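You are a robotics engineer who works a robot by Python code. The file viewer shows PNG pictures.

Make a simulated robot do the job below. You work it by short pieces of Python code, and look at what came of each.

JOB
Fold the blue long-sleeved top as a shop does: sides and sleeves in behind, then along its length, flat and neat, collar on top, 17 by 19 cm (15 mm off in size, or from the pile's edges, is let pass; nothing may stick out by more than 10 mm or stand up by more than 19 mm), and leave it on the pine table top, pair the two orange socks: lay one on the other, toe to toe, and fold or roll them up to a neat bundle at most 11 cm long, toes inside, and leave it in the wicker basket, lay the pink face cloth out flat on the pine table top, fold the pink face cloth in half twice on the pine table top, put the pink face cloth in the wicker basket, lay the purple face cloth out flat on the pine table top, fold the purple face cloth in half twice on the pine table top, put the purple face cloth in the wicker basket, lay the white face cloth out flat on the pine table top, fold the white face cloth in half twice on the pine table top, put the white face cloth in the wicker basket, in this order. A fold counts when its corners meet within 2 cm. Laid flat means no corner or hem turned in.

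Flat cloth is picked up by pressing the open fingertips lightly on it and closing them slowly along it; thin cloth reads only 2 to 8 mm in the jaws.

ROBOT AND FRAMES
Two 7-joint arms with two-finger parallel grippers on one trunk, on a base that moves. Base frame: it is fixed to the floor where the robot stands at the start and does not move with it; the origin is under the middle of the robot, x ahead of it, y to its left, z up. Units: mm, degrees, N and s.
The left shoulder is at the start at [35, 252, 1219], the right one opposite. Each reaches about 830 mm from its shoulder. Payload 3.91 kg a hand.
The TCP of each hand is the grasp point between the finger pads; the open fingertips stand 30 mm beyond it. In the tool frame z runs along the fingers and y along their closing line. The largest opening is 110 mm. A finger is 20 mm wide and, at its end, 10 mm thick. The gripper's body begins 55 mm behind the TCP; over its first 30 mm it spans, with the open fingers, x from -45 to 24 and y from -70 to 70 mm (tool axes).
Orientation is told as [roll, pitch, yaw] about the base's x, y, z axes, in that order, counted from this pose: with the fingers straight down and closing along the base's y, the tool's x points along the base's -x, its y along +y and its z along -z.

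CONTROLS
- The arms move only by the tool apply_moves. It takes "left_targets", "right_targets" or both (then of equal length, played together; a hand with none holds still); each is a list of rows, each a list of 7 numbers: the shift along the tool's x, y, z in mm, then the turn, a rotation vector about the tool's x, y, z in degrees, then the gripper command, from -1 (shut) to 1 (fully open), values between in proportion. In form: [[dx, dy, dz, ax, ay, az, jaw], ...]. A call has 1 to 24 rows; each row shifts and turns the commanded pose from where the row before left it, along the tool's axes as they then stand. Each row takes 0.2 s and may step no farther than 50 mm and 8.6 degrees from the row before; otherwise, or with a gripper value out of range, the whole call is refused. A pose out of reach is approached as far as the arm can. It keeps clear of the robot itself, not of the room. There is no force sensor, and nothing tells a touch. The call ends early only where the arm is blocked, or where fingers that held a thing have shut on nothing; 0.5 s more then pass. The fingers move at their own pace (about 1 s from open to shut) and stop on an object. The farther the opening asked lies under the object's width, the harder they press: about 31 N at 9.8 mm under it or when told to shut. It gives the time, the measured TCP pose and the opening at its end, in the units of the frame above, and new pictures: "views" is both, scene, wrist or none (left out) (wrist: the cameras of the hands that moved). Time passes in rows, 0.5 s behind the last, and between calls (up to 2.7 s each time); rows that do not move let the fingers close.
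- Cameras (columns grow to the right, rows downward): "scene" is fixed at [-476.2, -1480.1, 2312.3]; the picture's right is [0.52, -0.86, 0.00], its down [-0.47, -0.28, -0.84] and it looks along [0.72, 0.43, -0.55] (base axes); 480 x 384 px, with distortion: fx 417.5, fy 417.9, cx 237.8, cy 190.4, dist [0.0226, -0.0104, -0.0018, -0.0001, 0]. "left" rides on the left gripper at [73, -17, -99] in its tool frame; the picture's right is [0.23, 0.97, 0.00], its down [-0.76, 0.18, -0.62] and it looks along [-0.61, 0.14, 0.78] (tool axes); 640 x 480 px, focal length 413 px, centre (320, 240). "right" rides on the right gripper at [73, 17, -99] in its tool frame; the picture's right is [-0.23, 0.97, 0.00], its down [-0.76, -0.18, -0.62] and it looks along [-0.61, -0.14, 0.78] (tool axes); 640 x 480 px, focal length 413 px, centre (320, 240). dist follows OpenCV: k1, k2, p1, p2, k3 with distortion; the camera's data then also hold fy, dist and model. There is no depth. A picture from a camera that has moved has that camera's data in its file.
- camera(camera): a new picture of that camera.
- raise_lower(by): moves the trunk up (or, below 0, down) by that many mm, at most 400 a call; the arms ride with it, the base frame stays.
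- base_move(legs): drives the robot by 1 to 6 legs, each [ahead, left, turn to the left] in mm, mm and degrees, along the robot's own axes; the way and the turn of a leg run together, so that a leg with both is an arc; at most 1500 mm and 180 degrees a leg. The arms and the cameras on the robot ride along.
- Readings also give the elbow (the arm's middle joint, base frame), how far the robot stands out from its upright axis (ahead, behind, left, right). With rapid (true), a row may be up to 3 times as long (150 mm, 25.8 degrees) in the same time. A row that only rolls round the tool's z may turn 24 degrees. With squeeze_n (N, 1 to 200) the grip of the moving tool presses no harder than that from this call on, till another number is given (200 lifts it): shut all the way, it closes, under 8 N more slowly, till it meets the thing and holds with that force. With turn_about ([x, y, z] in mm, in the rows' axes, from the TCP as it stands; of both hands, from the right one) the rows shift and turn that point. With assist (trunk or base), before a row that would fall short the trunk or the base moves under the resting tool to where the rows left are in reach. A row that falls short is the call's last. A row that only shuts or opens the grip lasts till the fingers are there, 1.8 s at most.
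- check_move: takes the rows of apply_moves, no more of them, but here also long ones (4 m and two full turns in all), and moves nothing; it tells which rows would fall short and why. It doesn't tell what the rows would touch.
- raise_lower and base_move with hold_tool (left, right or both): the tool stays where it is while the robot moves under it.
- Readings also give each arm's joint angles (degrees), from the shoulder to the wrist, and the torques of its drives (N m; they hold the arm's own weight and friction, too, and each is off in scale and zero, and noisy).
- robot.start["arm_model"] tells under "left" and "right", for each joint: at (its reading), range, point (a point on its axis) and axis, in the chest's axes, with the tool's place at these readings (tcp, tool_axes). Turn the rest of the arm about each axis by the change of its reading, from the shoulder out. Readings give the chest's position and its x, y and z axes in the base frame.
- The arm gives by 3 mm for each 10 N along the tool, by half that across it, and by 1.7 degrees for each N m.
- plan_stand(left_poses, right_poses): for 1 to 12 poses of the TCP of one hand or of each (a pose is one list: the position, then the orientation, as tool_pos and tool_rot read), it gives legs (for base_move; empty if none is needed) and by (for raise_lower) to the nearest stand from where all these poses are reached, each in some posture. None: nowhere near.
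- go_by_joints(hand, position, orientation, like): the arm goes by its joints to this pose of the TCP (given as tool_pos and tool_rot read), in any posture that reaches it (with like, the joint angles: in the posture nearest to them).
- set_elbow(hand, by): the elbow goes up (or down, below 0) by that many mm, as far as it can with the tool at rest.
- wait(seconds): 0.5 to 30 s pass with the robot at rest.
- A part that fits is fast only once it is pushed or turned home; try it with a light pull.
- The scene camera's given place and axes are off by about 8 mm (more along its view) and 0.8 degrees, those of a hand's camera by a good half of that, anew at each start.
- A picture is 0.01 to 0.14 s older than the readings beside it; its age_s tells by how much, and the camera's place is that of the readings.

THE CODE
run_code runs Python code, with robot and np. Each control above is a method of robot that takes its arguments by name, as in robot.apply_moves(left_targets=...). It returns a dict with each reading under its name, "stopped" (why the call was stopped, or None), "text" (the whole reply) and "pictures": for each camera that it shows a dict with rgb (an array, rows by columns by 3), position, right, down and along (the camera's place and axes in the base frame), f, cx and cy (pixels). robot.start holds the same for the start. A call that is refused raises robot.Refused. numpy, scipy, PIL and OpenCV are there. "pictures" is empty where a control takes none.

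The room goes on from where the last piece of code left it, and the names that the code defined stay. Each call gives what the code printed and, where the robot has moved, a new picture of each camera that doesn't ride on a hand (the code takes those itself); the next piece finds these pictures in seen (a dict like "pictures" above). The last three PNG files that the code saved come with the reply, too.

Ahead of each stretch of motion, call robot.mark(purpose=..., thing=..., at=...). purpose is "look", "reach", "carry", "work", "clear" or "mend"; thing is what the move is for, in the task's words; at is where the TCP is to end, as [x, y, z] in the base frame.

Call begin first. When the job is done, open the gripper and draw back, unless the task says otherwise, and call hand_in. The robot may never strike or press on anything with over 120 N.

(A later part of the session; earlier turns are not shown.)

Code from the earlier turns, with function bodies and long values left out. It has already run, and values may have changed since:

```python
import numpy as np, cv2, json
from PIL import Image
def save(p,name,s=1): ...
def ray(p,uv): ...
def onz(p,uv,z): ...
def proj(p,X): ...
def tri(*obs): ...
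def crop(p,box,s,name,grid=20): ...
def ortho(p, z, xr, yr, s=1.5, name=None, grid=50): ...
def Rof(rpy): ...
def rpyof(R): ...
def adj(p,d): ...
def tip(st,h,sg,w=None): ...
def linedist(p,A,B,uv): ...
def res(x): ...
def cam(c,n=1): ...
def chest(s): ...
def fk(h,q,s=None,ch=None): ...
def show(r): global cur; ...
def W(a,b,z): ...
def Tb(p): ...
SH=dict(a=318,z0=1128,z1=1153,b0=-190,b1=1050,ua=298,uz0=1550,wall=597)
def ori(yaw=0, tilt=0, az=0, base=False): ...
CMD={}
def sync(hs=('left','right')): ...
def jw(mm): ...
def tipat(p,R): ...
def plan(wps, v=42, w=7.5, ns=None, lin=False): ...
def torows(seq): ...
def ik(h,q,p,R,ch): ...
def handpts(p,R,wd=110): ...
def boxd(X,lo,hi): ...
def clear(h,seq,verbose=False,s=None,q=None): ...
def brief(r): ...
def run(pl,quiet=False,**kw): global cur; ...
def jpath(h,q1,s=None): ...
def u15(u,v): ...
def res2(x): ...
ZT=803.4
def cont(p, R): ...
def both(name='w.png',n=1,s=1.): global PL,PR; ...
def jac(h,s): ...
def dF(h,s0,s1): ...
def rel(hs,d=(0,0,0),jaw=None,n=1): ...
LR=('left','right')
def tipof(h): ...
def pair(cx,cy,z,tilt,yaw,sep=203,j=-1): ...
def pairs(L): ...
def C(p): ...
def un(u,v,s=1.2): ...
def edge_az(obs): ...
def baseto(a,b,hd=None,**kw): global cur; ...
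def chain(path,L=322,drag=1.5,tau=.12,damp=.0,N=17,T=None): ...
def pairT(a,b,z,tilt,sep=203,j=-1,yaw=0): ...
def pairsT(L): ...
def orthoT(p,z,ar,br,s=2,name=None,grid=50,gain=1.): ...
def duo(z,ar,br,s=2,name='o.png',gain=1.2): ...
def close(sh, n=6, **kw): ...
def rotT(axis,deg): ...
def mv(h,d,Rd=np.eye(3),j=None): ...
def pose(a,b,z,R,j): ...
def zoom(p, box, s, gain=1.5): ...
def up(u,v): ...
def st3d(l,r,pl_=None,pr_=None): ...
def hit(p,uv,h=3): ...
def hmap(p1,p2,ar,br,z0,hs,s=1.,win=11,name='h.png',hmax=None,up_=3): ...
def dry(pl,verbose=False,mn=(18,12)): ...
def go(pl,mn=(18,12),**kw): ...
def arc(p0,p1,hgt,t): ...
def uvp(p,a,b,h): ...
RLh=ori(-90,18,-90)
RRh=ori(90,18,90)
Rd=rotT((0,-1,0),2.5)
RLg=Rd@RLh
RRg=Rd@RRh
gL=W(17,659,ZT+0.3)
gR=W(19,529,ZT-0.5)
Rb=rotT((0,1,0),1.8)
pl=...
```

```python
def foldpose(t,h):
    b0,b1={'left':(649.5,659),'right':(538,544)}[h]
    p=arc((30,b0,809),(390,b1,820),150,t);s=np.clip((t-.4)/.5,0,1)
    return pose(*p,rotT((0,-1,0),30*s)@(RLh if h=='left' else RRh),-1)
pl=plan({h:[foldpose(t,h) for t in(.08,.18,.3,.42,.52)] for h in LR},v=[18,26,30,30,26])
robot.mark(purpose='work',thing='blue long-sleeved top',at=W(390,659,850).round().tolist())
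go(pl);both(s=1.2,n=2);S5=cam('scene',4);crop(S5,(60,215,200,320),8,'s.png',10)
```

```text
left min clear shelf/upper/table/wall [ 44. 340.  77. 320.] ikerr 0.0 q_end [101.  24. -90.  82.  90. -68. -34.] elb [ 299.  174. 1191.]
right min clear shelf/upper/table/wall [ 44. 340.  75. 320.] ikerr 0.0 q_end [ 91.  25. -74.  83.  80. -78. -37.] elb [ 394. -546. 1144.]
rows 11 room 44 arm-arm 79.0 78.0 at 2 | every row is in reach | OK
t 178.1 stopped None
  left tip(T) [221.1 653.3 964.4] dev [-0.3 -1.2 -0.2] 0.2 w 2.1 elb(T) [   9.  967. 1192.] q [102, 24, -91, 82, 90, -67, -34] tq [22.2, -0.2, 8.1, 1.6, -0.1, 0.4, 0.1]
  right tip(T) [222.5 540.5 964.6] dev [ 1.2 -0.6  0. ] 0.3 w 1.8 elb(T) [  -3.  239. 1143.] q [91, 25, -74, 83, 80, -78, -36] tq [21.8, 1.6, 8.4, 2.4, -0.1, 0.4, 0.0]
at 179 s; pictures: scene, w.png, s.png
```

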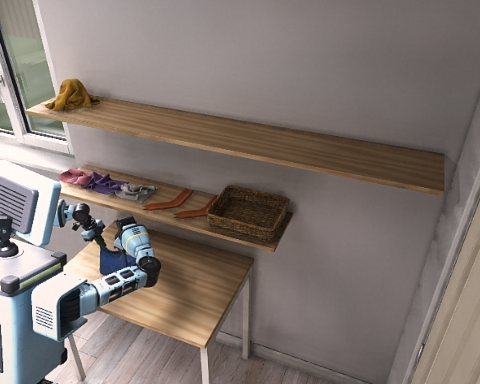

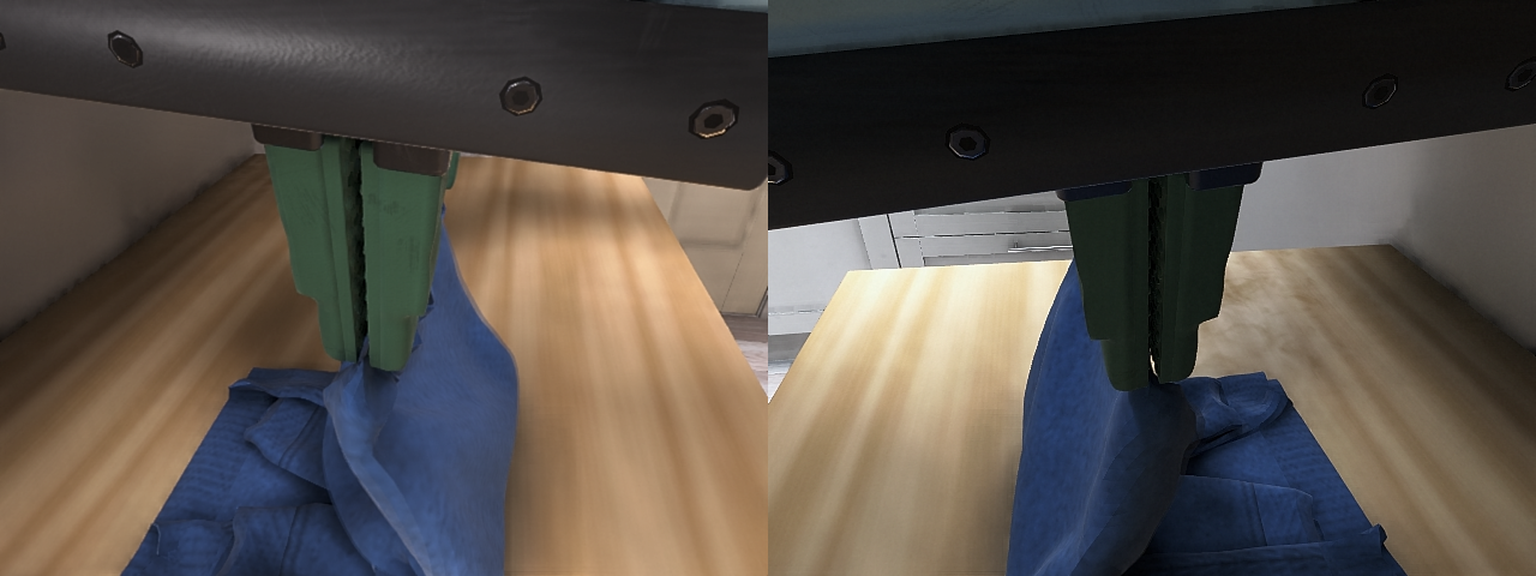

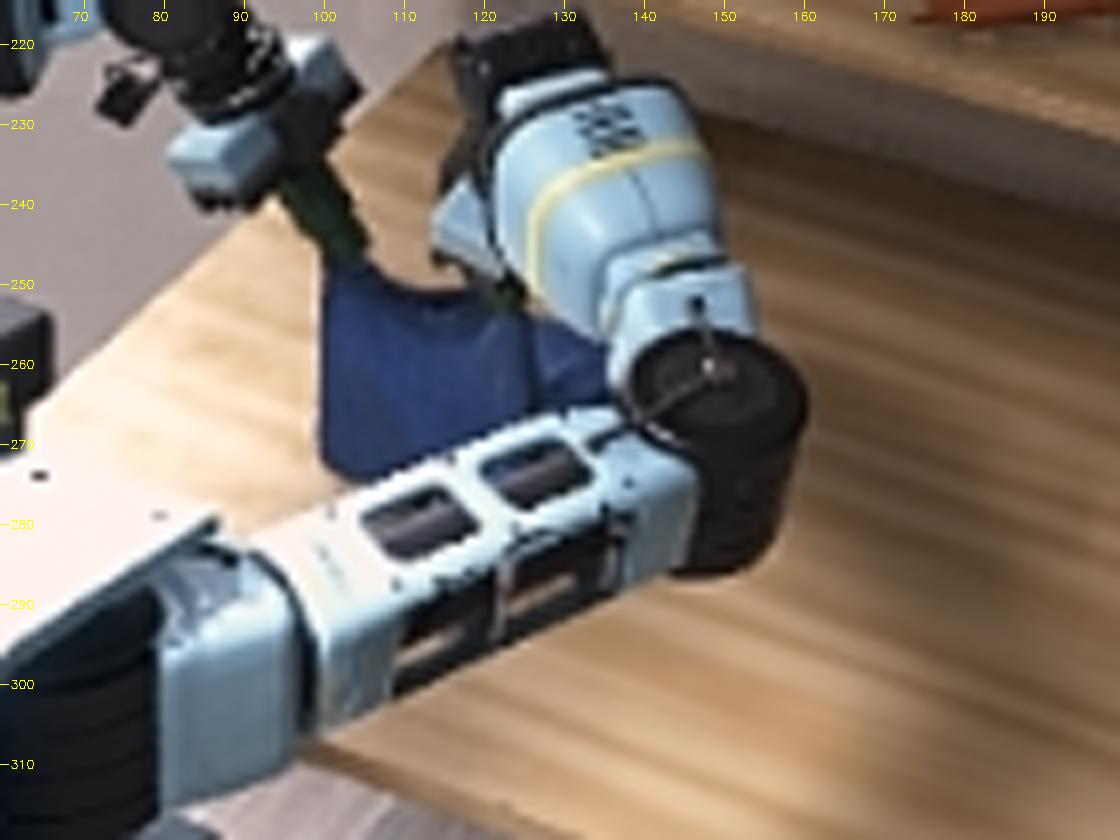

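```python
robot.mark(purpose="work",thing="blue long-sleeved top",at=[float(x) for x in foldpose(1,'left')[0]])
pl=plan({h:[foldpose(t,h) for t in (.64,.76,.88,1)] for h in LR},v=24)
go(pl)
for h in LR: print(h,np.round(tipof(h),1))
both('f1',2,1.0)
import inspect
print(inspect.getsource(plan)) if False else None
```

```text
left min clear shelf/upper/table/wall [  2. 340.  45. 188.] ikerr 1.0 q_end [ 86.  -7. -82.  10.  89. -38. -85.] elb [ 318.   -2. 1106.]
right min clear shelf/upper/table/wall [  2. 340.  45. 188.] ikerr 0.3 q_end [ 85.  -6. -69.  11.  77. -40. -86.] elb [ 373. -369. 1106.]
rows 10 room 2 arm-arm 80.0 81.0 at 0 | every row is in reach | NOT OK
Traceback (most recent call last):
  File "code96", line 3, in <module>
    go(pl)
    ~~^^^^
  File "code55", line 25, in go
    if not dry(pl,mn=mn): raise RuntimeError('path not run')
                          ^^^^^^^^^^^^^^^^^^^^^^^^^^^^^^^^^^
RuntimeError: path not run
at 179 s; pictures: scene
```

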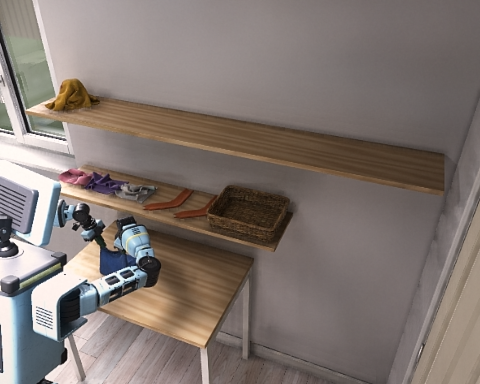

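```python
import inspect
for t in (.52,.58,.64,.7,.76,.82,.88,.94,1):
    p=foldpose(t,'left'); print(t,np.round(Tb(p[0]),1),np.round(p[1][:,2],2),p[2])
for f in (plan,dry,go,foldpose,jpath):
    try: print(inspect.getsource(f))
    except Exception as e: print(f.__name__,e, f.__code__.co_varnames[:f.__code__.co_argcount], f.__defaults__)
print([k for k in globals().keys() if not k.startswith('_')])
```

```text
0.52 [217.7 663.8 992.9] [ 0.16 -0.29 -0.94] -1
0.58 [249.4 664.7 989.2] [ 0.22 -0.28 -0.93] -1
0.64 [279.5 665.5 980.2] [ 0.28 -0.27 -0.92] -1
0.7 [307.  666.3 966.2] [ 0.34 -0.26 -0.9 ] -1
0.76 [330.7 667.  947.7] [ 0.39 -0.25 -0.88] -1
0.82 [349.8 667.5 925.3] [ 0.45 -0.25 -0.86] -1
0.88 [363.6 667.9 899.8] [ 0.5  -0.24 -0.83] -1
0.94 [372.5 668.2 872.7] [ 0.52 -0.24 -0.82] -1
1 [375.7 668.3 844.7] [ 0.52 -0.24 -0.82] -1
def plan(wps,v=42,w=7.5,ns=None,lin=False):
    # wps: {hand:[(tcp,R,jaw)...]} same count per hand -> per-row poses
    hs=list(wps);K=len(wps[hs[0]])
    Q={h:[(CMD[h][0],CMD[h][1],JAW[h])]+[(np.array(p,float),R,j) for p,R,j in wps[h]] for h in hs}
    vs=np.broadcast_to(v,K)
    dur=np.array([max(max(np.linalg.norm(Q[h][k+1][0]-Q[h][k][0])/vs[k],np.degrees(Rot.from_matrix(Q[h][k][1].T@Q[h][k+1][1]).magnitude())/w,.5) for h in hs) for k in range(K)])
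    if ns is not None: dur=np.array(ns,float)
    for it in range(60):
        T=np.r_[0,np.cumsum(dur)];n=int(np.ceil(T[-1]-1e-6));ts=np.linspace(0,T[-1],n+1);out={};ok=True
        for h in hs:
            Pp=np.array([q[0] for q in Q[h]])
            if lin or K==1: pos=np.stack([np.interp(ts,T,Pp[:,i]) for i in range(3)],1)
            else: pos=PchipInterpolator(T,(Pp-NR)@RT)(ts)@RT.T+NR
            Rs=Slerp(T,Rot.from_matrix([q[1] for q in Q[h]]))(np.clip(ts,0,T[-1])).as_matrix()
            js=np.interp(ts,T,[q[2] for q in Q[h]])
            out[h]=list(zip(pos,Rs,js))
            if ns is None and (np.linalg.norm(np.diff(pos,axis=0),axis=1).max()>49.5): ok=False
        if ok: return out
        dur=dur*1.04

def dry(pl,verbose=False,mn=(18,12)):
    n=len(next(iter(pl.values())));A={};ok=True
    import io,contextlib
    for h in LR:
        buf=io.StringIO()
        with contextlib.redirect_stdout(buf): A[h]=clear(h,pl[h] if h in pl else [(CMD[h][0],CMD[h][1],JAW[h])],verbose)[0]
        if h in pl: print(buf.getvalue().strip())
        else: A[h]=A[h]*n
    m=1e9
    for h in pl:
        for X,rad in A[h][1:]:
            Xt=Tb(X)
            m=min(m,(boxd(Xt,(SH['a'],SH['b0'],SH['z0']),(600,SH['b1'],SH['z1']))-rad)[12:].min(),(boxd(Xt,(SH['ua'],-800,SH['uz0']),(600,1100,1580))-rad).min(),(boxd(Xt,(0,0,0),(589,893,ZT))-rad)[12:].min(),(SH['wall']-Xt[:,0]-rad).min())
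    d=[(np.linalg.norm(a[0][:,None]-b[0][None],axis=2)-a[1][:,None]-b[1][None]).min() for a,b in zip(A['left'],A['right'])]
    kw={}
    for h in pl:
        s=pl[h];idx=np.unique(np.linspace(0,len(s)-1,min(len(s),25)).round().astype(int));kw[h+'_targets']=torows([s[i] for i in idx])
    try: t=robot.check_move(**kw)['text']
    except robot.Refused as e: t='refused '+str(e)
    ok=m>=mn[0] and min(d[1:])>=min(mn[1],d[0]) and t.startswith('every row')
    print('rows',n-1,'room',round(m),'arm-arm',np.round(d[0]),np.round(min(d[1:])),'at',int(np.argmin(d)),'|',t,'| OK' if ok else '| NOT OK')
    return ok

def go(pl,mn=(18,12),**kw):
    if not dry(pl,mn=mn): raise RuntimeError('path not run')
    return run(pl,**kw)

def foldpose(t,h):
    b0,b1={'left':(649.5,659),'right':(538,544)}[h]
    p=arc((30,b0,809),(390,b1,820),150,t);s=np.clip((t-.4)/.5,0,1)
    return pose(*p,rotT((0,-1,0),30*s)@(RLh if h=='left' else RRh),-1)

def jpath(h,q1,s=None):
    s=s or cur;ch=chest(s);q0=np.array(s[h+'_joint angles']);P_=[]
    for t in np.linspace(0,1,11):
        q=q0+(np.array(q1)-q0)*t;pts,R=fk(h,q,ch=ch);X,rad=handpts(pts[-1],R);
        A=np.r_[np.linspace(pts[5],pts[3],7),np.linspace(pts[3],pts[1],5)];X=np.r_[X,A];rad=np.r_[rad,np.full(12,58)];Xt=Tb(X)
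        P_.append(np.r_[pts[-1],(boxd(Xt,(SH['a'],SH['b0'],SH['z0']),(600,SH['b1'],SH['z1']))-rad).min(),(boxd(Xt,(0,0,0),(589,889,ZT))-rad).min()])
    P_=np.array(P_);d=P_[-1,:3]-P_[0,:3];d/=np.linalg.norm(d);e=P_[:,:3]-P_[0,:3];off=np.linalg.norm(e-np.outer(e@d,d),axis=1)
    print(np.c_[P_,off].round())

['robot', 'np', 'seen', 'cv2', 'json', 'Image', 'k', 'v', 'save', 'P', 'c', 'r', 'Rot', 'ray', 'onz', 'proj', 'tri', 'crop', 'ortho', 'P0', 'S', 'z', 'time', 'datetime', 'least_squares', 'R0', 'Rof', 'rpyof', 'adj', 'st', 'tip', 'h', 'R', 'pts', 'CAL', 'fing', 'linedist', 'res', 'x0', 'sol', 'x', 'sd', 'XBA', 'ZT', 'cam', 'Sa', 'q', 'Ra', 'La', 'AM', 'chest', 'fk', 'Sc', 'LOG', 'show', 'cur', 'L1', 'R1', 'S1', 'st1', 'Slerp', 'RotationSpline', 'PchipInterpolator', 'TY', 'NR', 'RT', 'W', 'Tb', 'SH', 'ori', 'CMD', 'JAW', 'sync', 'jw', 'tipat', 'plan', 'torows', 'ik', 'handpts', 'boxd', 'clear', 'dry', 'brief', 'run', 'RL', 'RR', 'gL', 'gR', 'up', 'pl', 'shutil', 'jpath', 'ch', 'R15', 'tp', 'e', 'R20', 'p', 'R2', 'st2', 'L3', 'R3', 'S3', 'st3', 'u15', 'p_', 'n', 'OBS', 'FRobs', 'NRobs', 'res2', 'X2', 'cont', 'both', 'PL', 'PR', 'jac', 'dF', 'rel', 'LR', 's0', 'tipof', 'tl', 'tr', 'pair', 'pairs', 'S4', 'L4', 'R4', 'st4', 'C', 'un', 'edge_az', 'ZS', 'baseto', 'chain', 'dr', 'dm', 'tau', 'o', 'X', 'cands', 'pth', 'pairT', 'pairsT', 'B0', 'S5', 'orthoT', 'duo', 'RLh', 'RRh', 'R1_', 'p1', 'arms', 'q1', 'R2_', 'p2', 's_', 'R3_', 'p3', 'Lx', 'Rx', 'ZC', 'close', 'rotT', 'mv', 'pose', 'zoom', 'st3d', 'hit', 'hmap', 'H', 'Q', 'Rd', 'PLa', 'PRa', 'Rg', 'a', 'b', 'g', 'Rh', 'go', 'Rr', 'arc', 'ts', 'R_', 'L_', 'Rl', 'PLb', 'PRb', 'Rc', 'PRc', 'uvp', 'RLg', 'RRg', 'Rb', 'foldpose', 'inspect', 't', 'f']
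at 179 s; pictures: none, as the robot has not moved
```

```python
print(SH)
pl=plan({h:[foldpose(t,h) for t in (.64,.76,.88,1)] for h in LR},v=24)
dry(pl,verbose=True)
A=clear('left',pl['left'],True)
```

```text
{'a': 315, 'z0': 1132, 'z1': 1153, 'b0': -190, 'b1': 1050, 'ua': 298, 'uz0': 1550, 'wall': 602}
[218. 664. 993.] [ 44. 340. 225. 320.   0.] [102.  24. -91.  82.  90. -68. -34.] [   8.  968. 1192.]
[242. 664. 990.] [ 26. 340. 219. 299.   0.] [101.  23. -91.  78.  89. -66. -37.] [  11.  958. 1190.]
[265. 665. 985.] [ 12. 344. 210. 278.   0.] [101.  21. -91.  73.  87. -64. -40.] [  14.  948. 1186.]
[287. 666. 977.] [ 13. 351. 199. 259.   0.] [100.  19. -91.  68.  86. -61. -44.] [  16.  937. 1181.]
[308. 666. 966.] [ 11. 362. 183. 241.   0.] [ 99.  17. -91.  62.  85. -58. -47.] [  18.  924. 1173.]
[328. 667. 951.] [  2. 374. 164. 225.   0.] [ 97.  14. -91.  56.  84. -55. -50.] [  19.  911. 1164.]
[344. 667. 934.] [  4. 390. 143. 213.   0.] [ 95.  12. -91.  51.  83. -51. -54.] [  19.  898. 1153.]
[358. 668. 913.] [ 18. 409. 118. 202.   0.] [ 93.  10. -91.  45.  82. -46. -57.] [  18.  883. 1140.]
[366. 668. 892.] [ 38. 428.  94. 196.   0.] [ 91.   7. -91.  39.  82. -42. -61.] [  15.  868. 1127.]
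[373. 668. 869.] [ 58. 446.  70. 191.   0.] [ 88.   3. -89.  30.  84. -40. -69.] [  11.  842. 1114.]
[376. 668. 845.] [ 82. 463.  45. 188.   1.] [ 86.  -7. -82.  10.  89. -38. -85.] [   1.  790. 1106.]
left min clear shelf/upper/table/wall [  2. 340.  45. 188.] ikerr 1.0 q_end [ 86.  -7. -82.  10.  89. -38. -85.] elb [ 318.   -2. 1106.]
[218. 532. 993.] [ 44. 340. 225. 320.   0.] [ 91.  25. -74.  83.  80. -78. -36.] [  -3.  239. 1143.]
[242. 532. 990.] [ 26. 340. 219. 299.   0.] [ 91.  23. -75.  78.  78. -76. -40.] [   1.  249. 1144.]
[265. 533. 985.] [ 12. 344. 210. 278.   0.] [ 91.  21. -75.  73.  76. -73. -43.] [   4.  260. 1143.]
[287. 533. 977.] [ 13. 351. 199. 259.   0.] [ 91.  19. -75.  68.  75. -70. -46.] [   7.  272. 1141.]
[308. 534. 966.] [ 11. 363. 183. 241.   0.] [ 91.  17. -75.  63.  73. -66. -50.] [   9.  285. 1137.]
[328. 534. 951.] [  2. 380. 164. 225.   0.] [ 90.  15. -75.  57.  72. -62. -53.] [  10.  298. 1131.]
[344. 534. 934.] [  4. 399. 143. 213.   0.] [ 89.  12. -76.  52.  71. -57. -57.] [  10.  311. 1124.]
[358. 534. 913.] [ 18. 417. 118. 202.   0.] [ 87.  10. -76.  46.  70. -52. -60.] [   9.  326. 1116.]
[366. 535. 892.] [ 38. 435.  94. 196.   0.] [ 86.   7. -76.  40.  69. -48. -64.] [   7.  341. 1107.]
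[373. 535. 869.] [ 58. 452.  70. 191.   0.] [ 84.   3. -74.  31.  72. -44. -70.] [   5.  366. 1101.]
[376. 535. 845.] [ 82. 462.  45. 188.   0.] [ 85.  -6. -69.  11.  77. -40. -86.] [   1.  418. 1106.]
right min clear shelf/upper/table/wall [  2. 340.  45. 188.] ikerr 0.3 q_end [ 85.  -6. -69.  11.  77. -40. -86.] elb [ 373. -369. 1106.]
rows 10 room 2 arm-arm 80.0 81.0 at 0 | every row is in reach | NOT OK
[218. 664. 993.] [ 44. 340. 225. 320.   0.] [102.  24. -91.  82.  90. -68. -34.] [   8.  968. 1192.]
[242. 664. 990.] [ 26. 340. 219. 299.   0.] [101.  23. -91.  78.  89. -66. -37.] [  11.  958. 1190.]
[265. 665. 985.] [ 12. 344. 210. 278.   0.] [101.  21. -91.  73.  87. -64. -40.] [  14.  948. 1186.]
[287. 666. 977.] [ 13. 351. 199. 259.   0.] [100.  19. -91.  68.  86. -61. -44.] [  16.  937. 1181.]
[308. 666. 966.] [ 11. 362. 183. 241.   0.] [ 99.  17. -91.  62.  85. -58. -47.] [  18.  924. 1173.]
[328. 667. 951.] [  2. 374. 164. 225.   0.] [ 97.  14. -91.  56.  84. -55. -50.] [  19.  911. 1164.]
[344. 667. 934.] [  4. 390. 143. 213.   0.] [ 95.  12. -91.  51.  83. -51. -54.] [  19.  898. 1153.]
[358. 668. 913.] [ 18. 409. 118. 202.   0.] [ 93.  10. -91.  45.  82. -46. -57.] [  18.  883. 1140.]
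[366. 668. 892.] [ 38. 428.  94. 196.   0.] [ 91.   7. -91.  39.  82. -42. -61.] [  15.  868. 1127.]
[373. 668. 869.] [ 58. 446.  70. 191.   0.] [ 88.   3. -89.  30.  84. -40. -69.] [  11.  842. 1114.]
[376. 668. 845.] [ 82. 463.  45. 188.   1.] [ 86.  -7. -82.  10.  89. -38. -85.] [   1.  790. 1106.]
left min clear shelf/upper/table/wall [  2. 340.  45. 188.] ikerr 1.0 q_end [ 86.  -7. -82.  10.  89. -38. -85.] elb [ 318.   -2. 1106.]
at 179 s; pictures: scene
```

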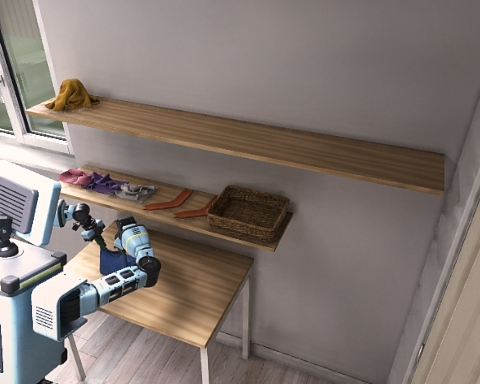

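```python
def fp2(t,h,tilt,dz=0):
    b0,b1={'left':(649.5,659),'right':(538,544)}[h]
    p=np.array(arc((30,b0,809),(390,b1,820),150,t))+[0,0,dz]
    return pose(*p,rotT((0,-1,0),tilt)@(RLh if h=='left' else RRh),-1)
pl=plan({h:[fp2(.62,h,26,-5),fp2(.76,h,35,-10),fp2(.88,h,35,-6),fp2(1,h,31)] for h in LR},v=[24,28,24,14])
ok=dry(pl)
if ok:
    robot.mark(purpose="work",thing="blue long-sleeved top",at=[float(x) for x in fp2(1,'left',31)[0]])
    run(pl)
    for h in LR: print(h,np.round(Tb(tipof(h)),1))
    both('f1.png',2,1.0)
```

```text
left min clear shelf/upper/table/wall [ 37. 340.  43. 190.] ikerr 0.2 q_end [ 85.  -3. -86.  18.  88. -37. -79.] elb [ 317.   19. 1102.]
right min clear shelf/upper/table/wall [ 37. 340.  43. 190.] ikerr 0.1 q_end [ 83.  -2. -73.  20.  75. -40. -79.] elb [ 376. -393. 1096.]
rows 12 room 37 arm-arm 80.0 80.0 at 0 | every row is in reach | OK
t 182.7 stopped None
  left tip(T) [389.3 658.3 820.7] dev [-0.7 -0.6  0.6] 0.4 w 2.1 elb(T) [   3.  812. 1101.] q [85, -3, -84, 19, 86, -37, -78] tq [22.7, -2.1, 2.4, 2.2, 0.0, 0.4, 0.1]
  right tip(T) [391.3 542.6 820.6] dev [ 1.2 -1.3  0.5] 0.4 w 1.8 elb(T) [   1.  400. 1098.] q [83, -3, -71, 17, 74, -39, -81] tq [24.3, -1.1, 2.6, 3.2, -0.1, 0.4, 0.0]
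left [390. 659. 820.]
right [390. 544. 820.]
at 183 s; pictures: scene, f1.png
```

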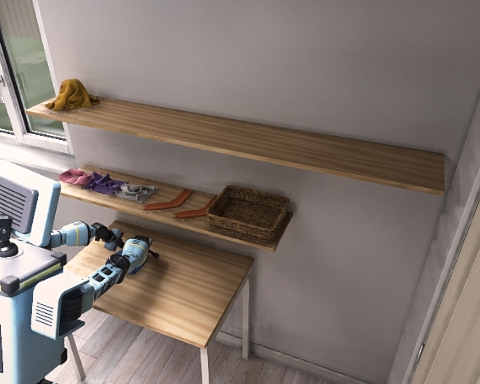

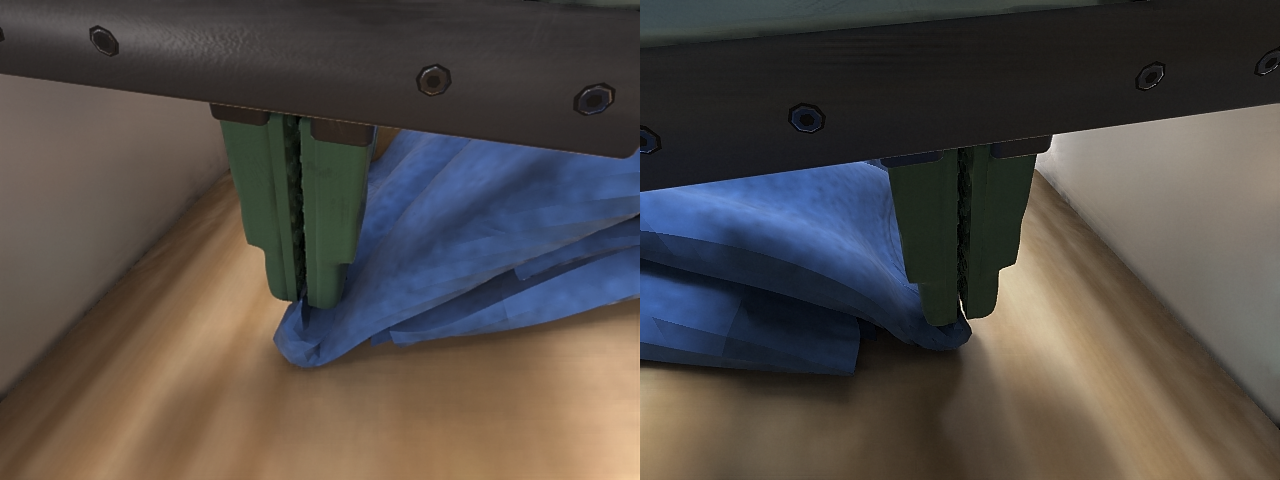

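```python
print(hit(PL,[(390,343),(372,345),(640,300),(305,367),(275,345)],3))
print(hit(PR,[(215,375),(0,362),(230,340),(310,350),(330,335)],3))
S=cam('scene',4)
crop(S,(60,200,220,320),6,'s.png')
Image.fromarray(np.hstack([zoom(PL,(200,220,640,420),2),zoom(PR,(0,220,440,420),2)])).save('z.png')
```

```text
[[362.3 680.8]
 [368.2 680.1]
 [299.1 682.3]
 [391.2 684.2]
 [407.8 670.6]]
[[361.3 514.8]
 [311.7 509.4]
 [366.3 529.4]
 [395.7 531.9]
 [406.6 542. ]]
at 183 s; pictures: s.png, z.png
```

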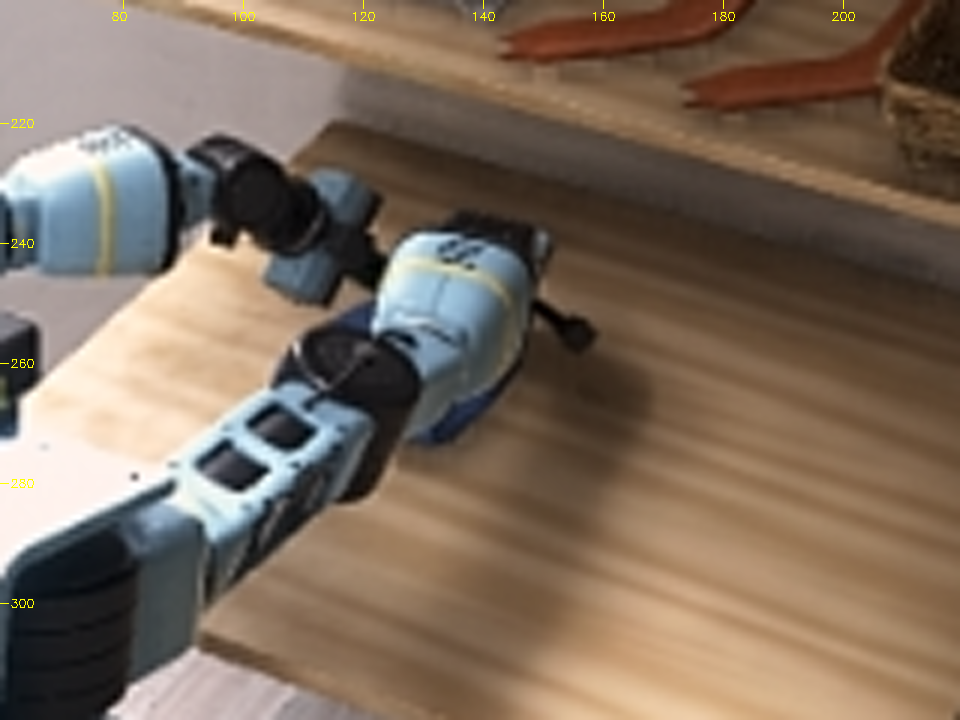

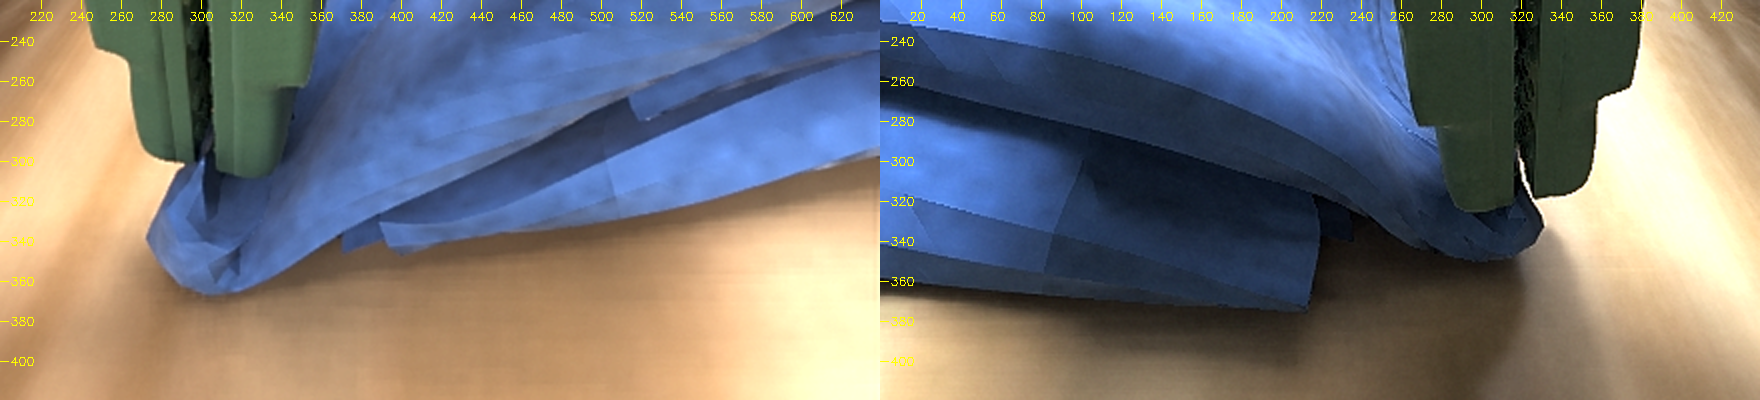

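```python
for uv in [(130.5,273.5),(133,273),(143,264),(127,273)]:
    print(uv,[Tb(onz(C(S),[uv],ZT+h))[0,:2].round() for h in (0,10,20)])
print(np.round(proj(C(S),np.array([W(225,515,ZT),W(225,515,ZT+20),W(225,684,ZT+20),W(360,515,ZT),W(0,0,ZT),W(594,893,ZT)])),1))
```

```text
(130.5, 273.5) [array([241., 537.]), array([233., 530.]), array([225., 523.])]
(133, 273) [array([249., 527.]), array([241., 520.]), array([233., 513.])]
(143, 264) [array([326., 517.]), array([317., 510.]), array([308., 503.])]
(127, 273) [array([238., 556.]), array([229., 548.]), array([221., 541.])]
[[132.3 276.8]
 [131.8 273.9]
 [104.1 265.1]
 [147.  260. ]
 [204.2 344.8]
 [114.6 219.3]]
at 183 s; pictures: none, as the robot has not moved
```

```python
def fp3(h,a,z,tilt,j,db=0):
    b={'left':659+db,'right':544-db}[h]
    return pose(a,b,z,rotT((0,-1,0),tilt)@(RLh if h=='left' else RRh),j)
pl=plan({h:[fp3(h,394,818,32,jw(12)),fp3(h,404,817,35,jw(14)),fp3(h,418,817,38,jw(14)),fp3(h,424,835,38,jw(14)),fp3(h,400,880,38,jw(20),10)] for h in LR},ns=[3,2,2,2,2])
dry(pl)
```

```text
left min clear shelf/upper/table/wall [ -4. 380.  28. 163.] ikerr 184.4 q_end [  95.  -18.  -58.    2.   86.  -36. -111.] elb [ 324.  -62. 1172.]
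right min clear shelf/upper/table/wall [-23. 356.  28. 163.] ikerr 211.6 q_end [  97.  -18.  -47.    2.   78.  -35. -114.] elb [ 365. -312. 1189.]
rows 11 room -23 arm-arm 82.0 6.0 at 11 | left hand would fall short: row 5, 6, 7 (row 5: the arm is stretched; short by 7.0 mm and 1.0 degrees; another posture of the arm reaches the last pose; with assist the robot looks for a place from which the rows are in reach)
right hand would fall short: row 4, 5, 6, 7 (row 4: the arm is stretched; short by 6.0 mm and 1.0 degrees; another posture of the arm reaches the last pose; with assist the robot looks for a place from which the rows are in reach) | NOT OK
at 183 s; pictures: scene
```

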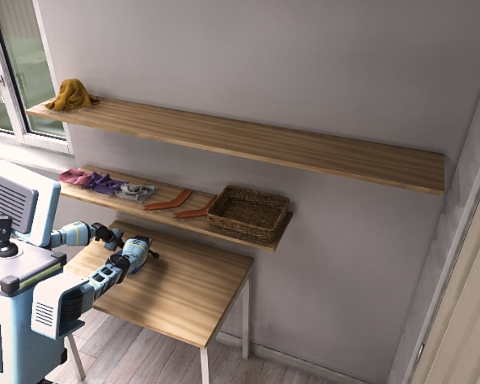

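```python
robot.mark(purpose="work",thing="blue long-sleeved top",at=[float(x) for x in fp3('left',418,817,32,0)[0]])
baseto(-308,601,hold_tool='both')
pl=plan({h:[fp3(h,394,818,31,jw(12)),fp3(h,404,817,31,jw(14)),fp3(h,418,817,32,jw(14)),fp3(h,422,836,33,jw(14)),fp3(h,400,880,33,jw(20),10)] for h in LR},ns=[3,2,2,2,2])
dry(pl)
both('f1.png')
```

```text
leg [35. -0.  0.] base(T) [-310.  608.    0.] 8.3 [710.0, 280.0, 360.0, 360.0]
t 184.5 stopped None
  left tip(T) [389.7 658.4 821.6] dev [0. 0. 0.] 0.0 w 2.1 elb(T) [  41.  888. 1106.] q [87, 10, -95, 48, 74, -35, -51] tq [22.1, -1.5, 5.4, 1.4, -0.1, 0.4, 0.0]
  right tip(T) [391.2 542.4 820.5] dev [0. 0. 0.] 0.0 w 1.8 elb(T) [  29.  320. 1080.] q [81, 11, -80, 47, 63, -42, -55] tq [23.1, -0.4, 5.7, 2.8, -0.2, 0.6, -0.0]
left min clear shelf/upper/table/wall [ 30. 413.  39. 161.] ikerr 0.3 q_end [ 93.  15. -96.  55.  73. -39. -47.] elb [ 346.  127. 1139.]
right min clear shelf/upper/table/wall [ 30. 429.  39. 161.] ikerr 0.2 q_end [ 85.  15. -80.  56.  63. -46. -52.] elb [ 425. -487. 1106.]
rows 11 room 30 arm-arm 83.0 82.0 at 5 | every row is in reach | OK
at 185 s; pictures: scene, f1.png
```

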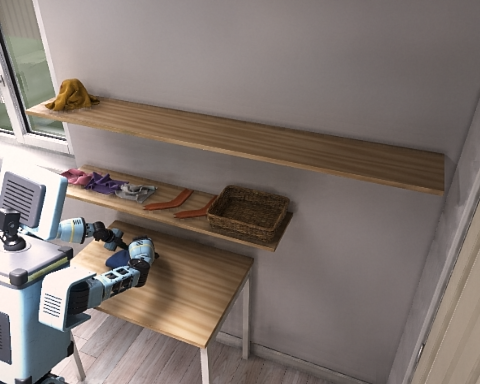

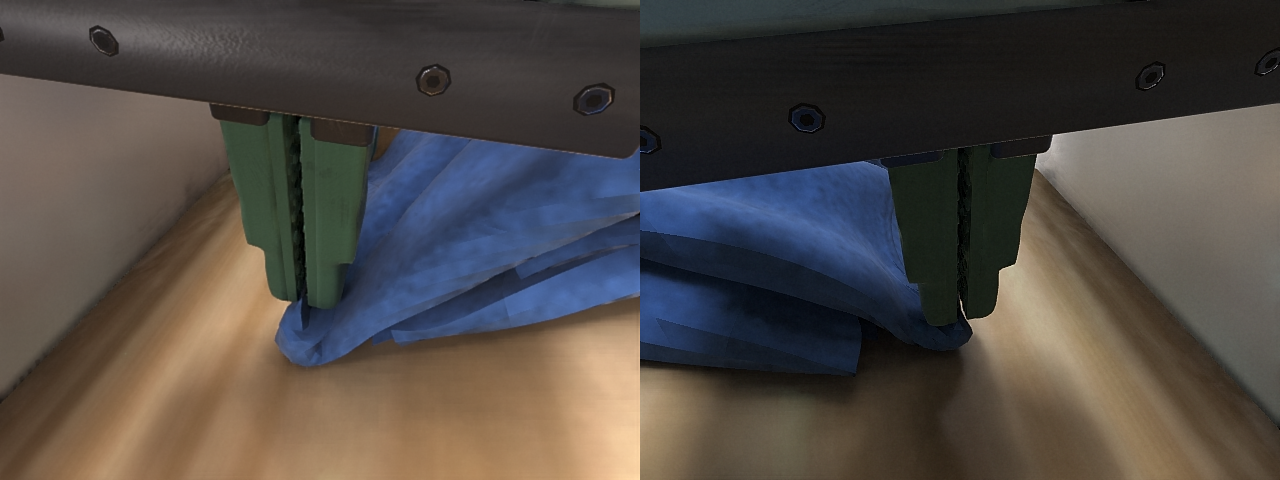

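```python
pl=plan({h:[fp3(h,394,821,30,jw(12)),fp3(h,404,822,30,jw(14)),fp3(h,420,822,30,jw(14)),fp3(h,424,840,32,jw(14)),fp3(h,405,880,33,jw(20),10)] for h in LR},ns=[3,2,2,2,2])
robot.mark(purpose="clear",thing="blue long-sleeved top",at=[float(x) for x in pl['left'][-1][0]])
go(pl)
both('f1.png',2)
```

```text
left min clear shelf/upper/table/wall [ 28. 413.  45. 157.] ikerr 0.3 q_end [ 93.  14. -96.  53.  75. -39. -49.] elb [ 348.  122. 1138.]
right min clear shelf/upper/table/wall [ 28. 428.  44. 157.] ikerr 0.3 q_end [ 86.  14. -80.  53.  64. -45. -54.] elb [ 425. -481. 1108.]
rows 11 room 28 arm-arm 83.0 82.0 at 9 | every row is in reach | OK
t 188.1 stopped None
  left tip(T) [405.1 669.6 879.6] dev [ 0.2  0.5 -0.3] 0.3 w 20.4 elb(T) [  48.  908. 1138.] q [92, 14, -95, 53, 75, -39, -49] tq [23.6, -1.6, 6.4, 1.3, -0.1, 0.6, 0.1]
  right tip(T) [405.9 534.4 879.3] dev [ 0.9  0.4 -0.6] 0.2 w 20.7 elb(T) [  37.  301. 1104.] q [85, 14, -78, 53, 63, -46, -54] tq [23.5, 0.2, 6.8, 2.9, -0.1, 0.6, -0.0]
at 188 s; pictures: scene, f1.png
```

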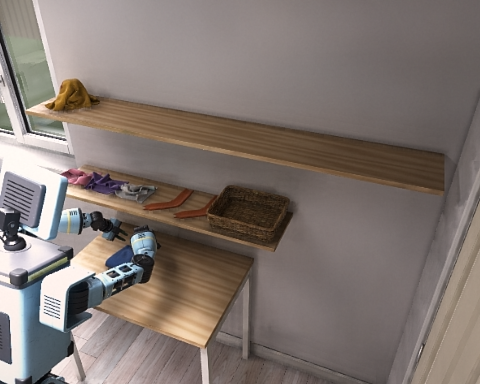

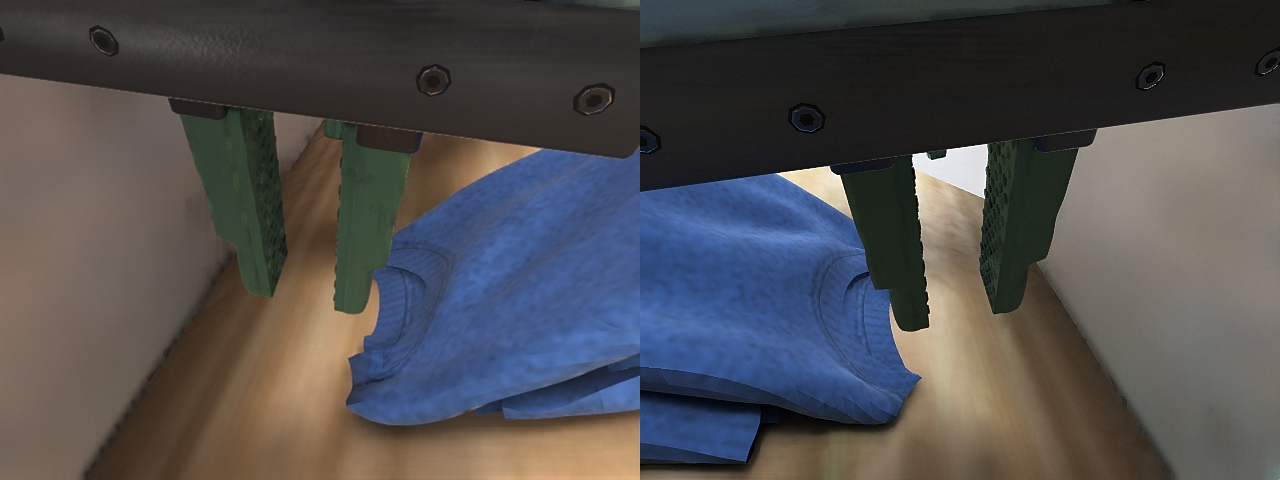

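```python
wp={'left':[pose(330,690,915,rotT((0,-1,0),33)@ori(-65,12,-90),jw(35)),pose(235,705,965,ori(0,8,0),jw(60))],
    'right':[pose(330,510,915,rotT((0,-1,0),33)@ori(65,12,90),jw(35)),pose(235,495,965,ori(0,8,0),jw(60))]}
pl=plan(wp)
robot.mark(purpose="clear",thing="blue long-sleeved top",at=[float(x) for x in pl['left'][-1][0]])
go(pl)
both('f1.png',3)
duo(ZT+12,(190,450),(480,720),2.5)
H,Q=hmap(PL,PR,(190,450),(480,720),ZT,list(np.arange(-2,62,1.)))
```

```text
left min clear shelf/upper/table/wall [ 28. 327. 100. 178.] ikerr 0.3 q_end [ 97.  24. -83.  88.  74. -89.  63.] elb [ 332.  179. 1173.]
right min clear shelf/upper/table/wall [ 28. 327. 100. 178.] ikerr 0.2 q_end [  83.   22.  -63.   89.   60. -102.   57.] elb [ 421. -527. 1106.]
rows 14 room 30 arm-arm 102.0 44.0 at 9 | every row is in reach | OK
t 191.7 stopped None
  left tip(T) [235.3 704.9 964.3] dev [ 0.3 -0.1 -0.7] 0.2 w 60.3 elb(T) [  40.  967. 1171.] q [97, 24, -83, 88, 74, -89, 63] tq [21.1, -0.2, 7.9, 2.4, -0.2, 0.1, 0.0]
  right tip(T) [235.1 494.9 964.4] dev [ 0.2 -0.2 -0.6] 0.1 w 60.6 elb(T) [  25.  255. 1109.] q [83, 22, -63, 89, 61, -102, 57] tq [21.3, 0.5, 7.6, 3.0, -0.2, 0.2, -0.1]
at 192 s; pictures: scene, f1.png, o.png, h.png
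```

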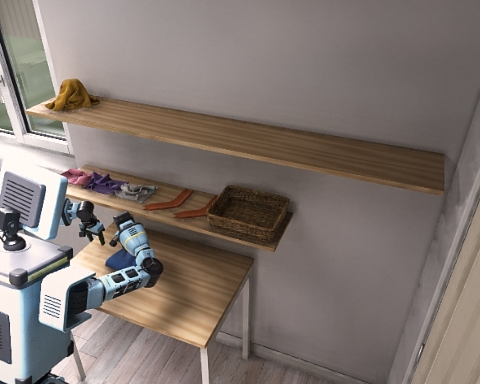

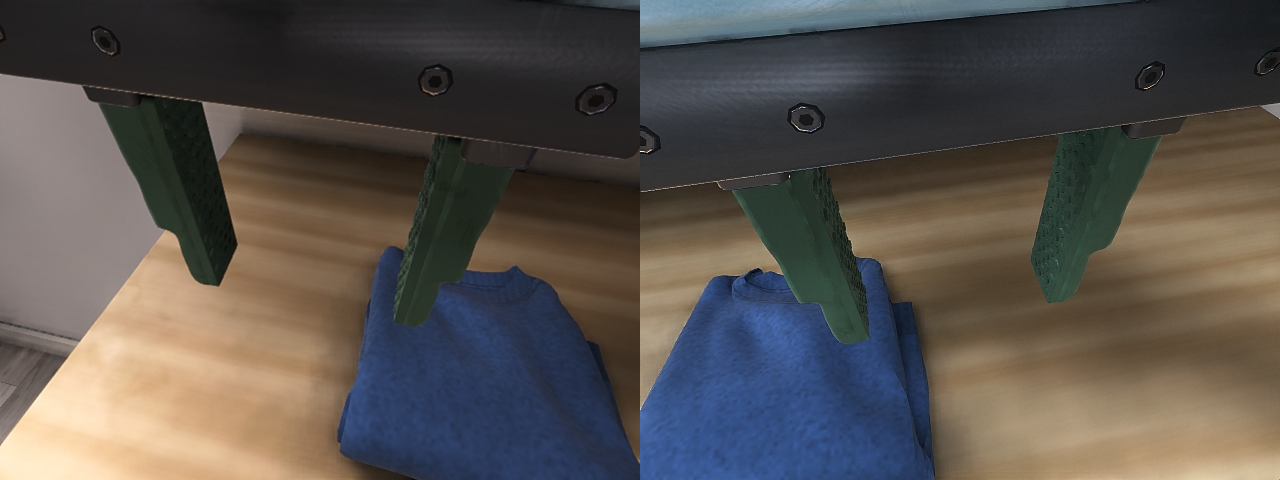

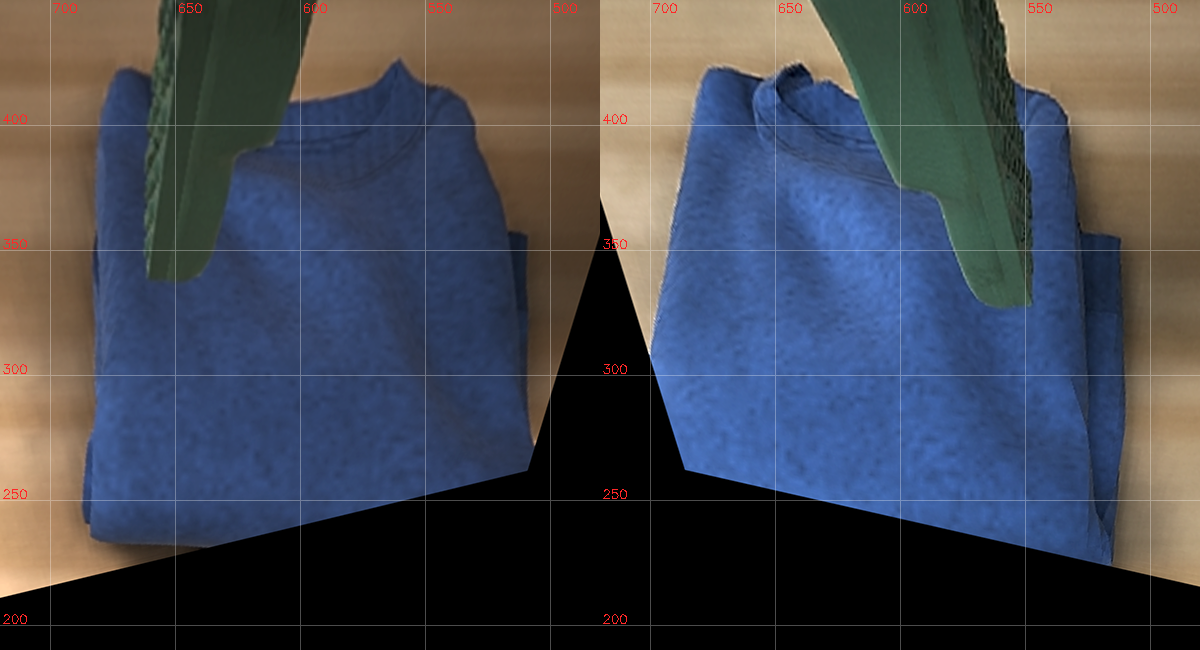

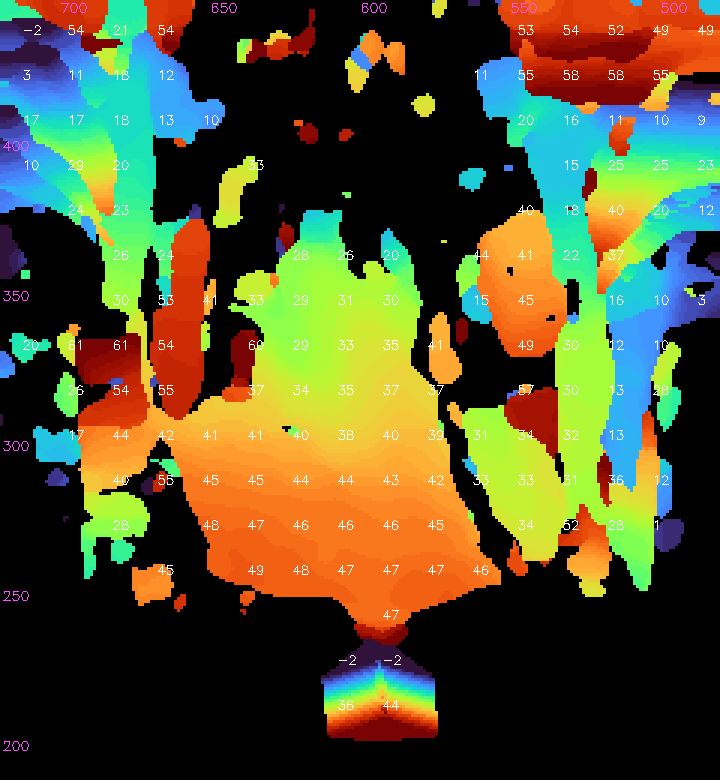

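```python
PLa,PRa=PL,PR
pl=plan({'left':[pose(190,690,950,ori(0,3,0),jw(20))],'right':[pose(190,505,950,ori(0,3,0),jw(20))]},ns=[3])
robot.mark(purpose="look",thing="blue long-sleeved top",at=[float(x) for x in pl['left'][-1][0]])
go(pl)
both('f1.png',4)
duo(ZT+12,(190,450),(480,720),2.5)
H,Q=hmap(PL,PR,(190,450),(480,720),ZT,list(np.arange(-2,62,1.)))
```

```text
left min clear shelf/upper/table/wall [ 58. 327. 230. 334.] ikerr 0.0 q_end [ 95.  24. -83.  93.  77. -92.  68.] elb [ 330.  177. 1160.]
right min clear shelf/upper/table/wall [ 58. 327. 230. 334.] ikerr 0.0 q_end [  81.   22.  -64.   94.   64. -105.   62.] elb [ 416. -531. 1096.]
rows 3 room 69 arm-arm 70.0 45.0 at 3 | every row is in reach | OK
t 192.7 stopped None
  left tip(T) [190.  690.1 950. ] dev [-0.1  0.2  0. ] 0.3 w 20.1 elb(T) [  39.  967. 1163.] q [95, 24, -84, 94, 77, -91, 69] tq [20.2, -0.5, 8.0, 2.0, -0.0, 0.0, 0.0]
  right tip(T) [191.2 505.  949.9] dev [ 1.  -0.1 -0.1] 0.3 w 19.8 elb(T) [  22.  246. 1106.] q [83, 24, -67, 95, 66, -102, 64] tq [19.5, 0.6, 8.2, 2.6, -0.0, -0.0, -0.0]
at 193 s; pictures: scene, f1.png, o.png, h.png
```

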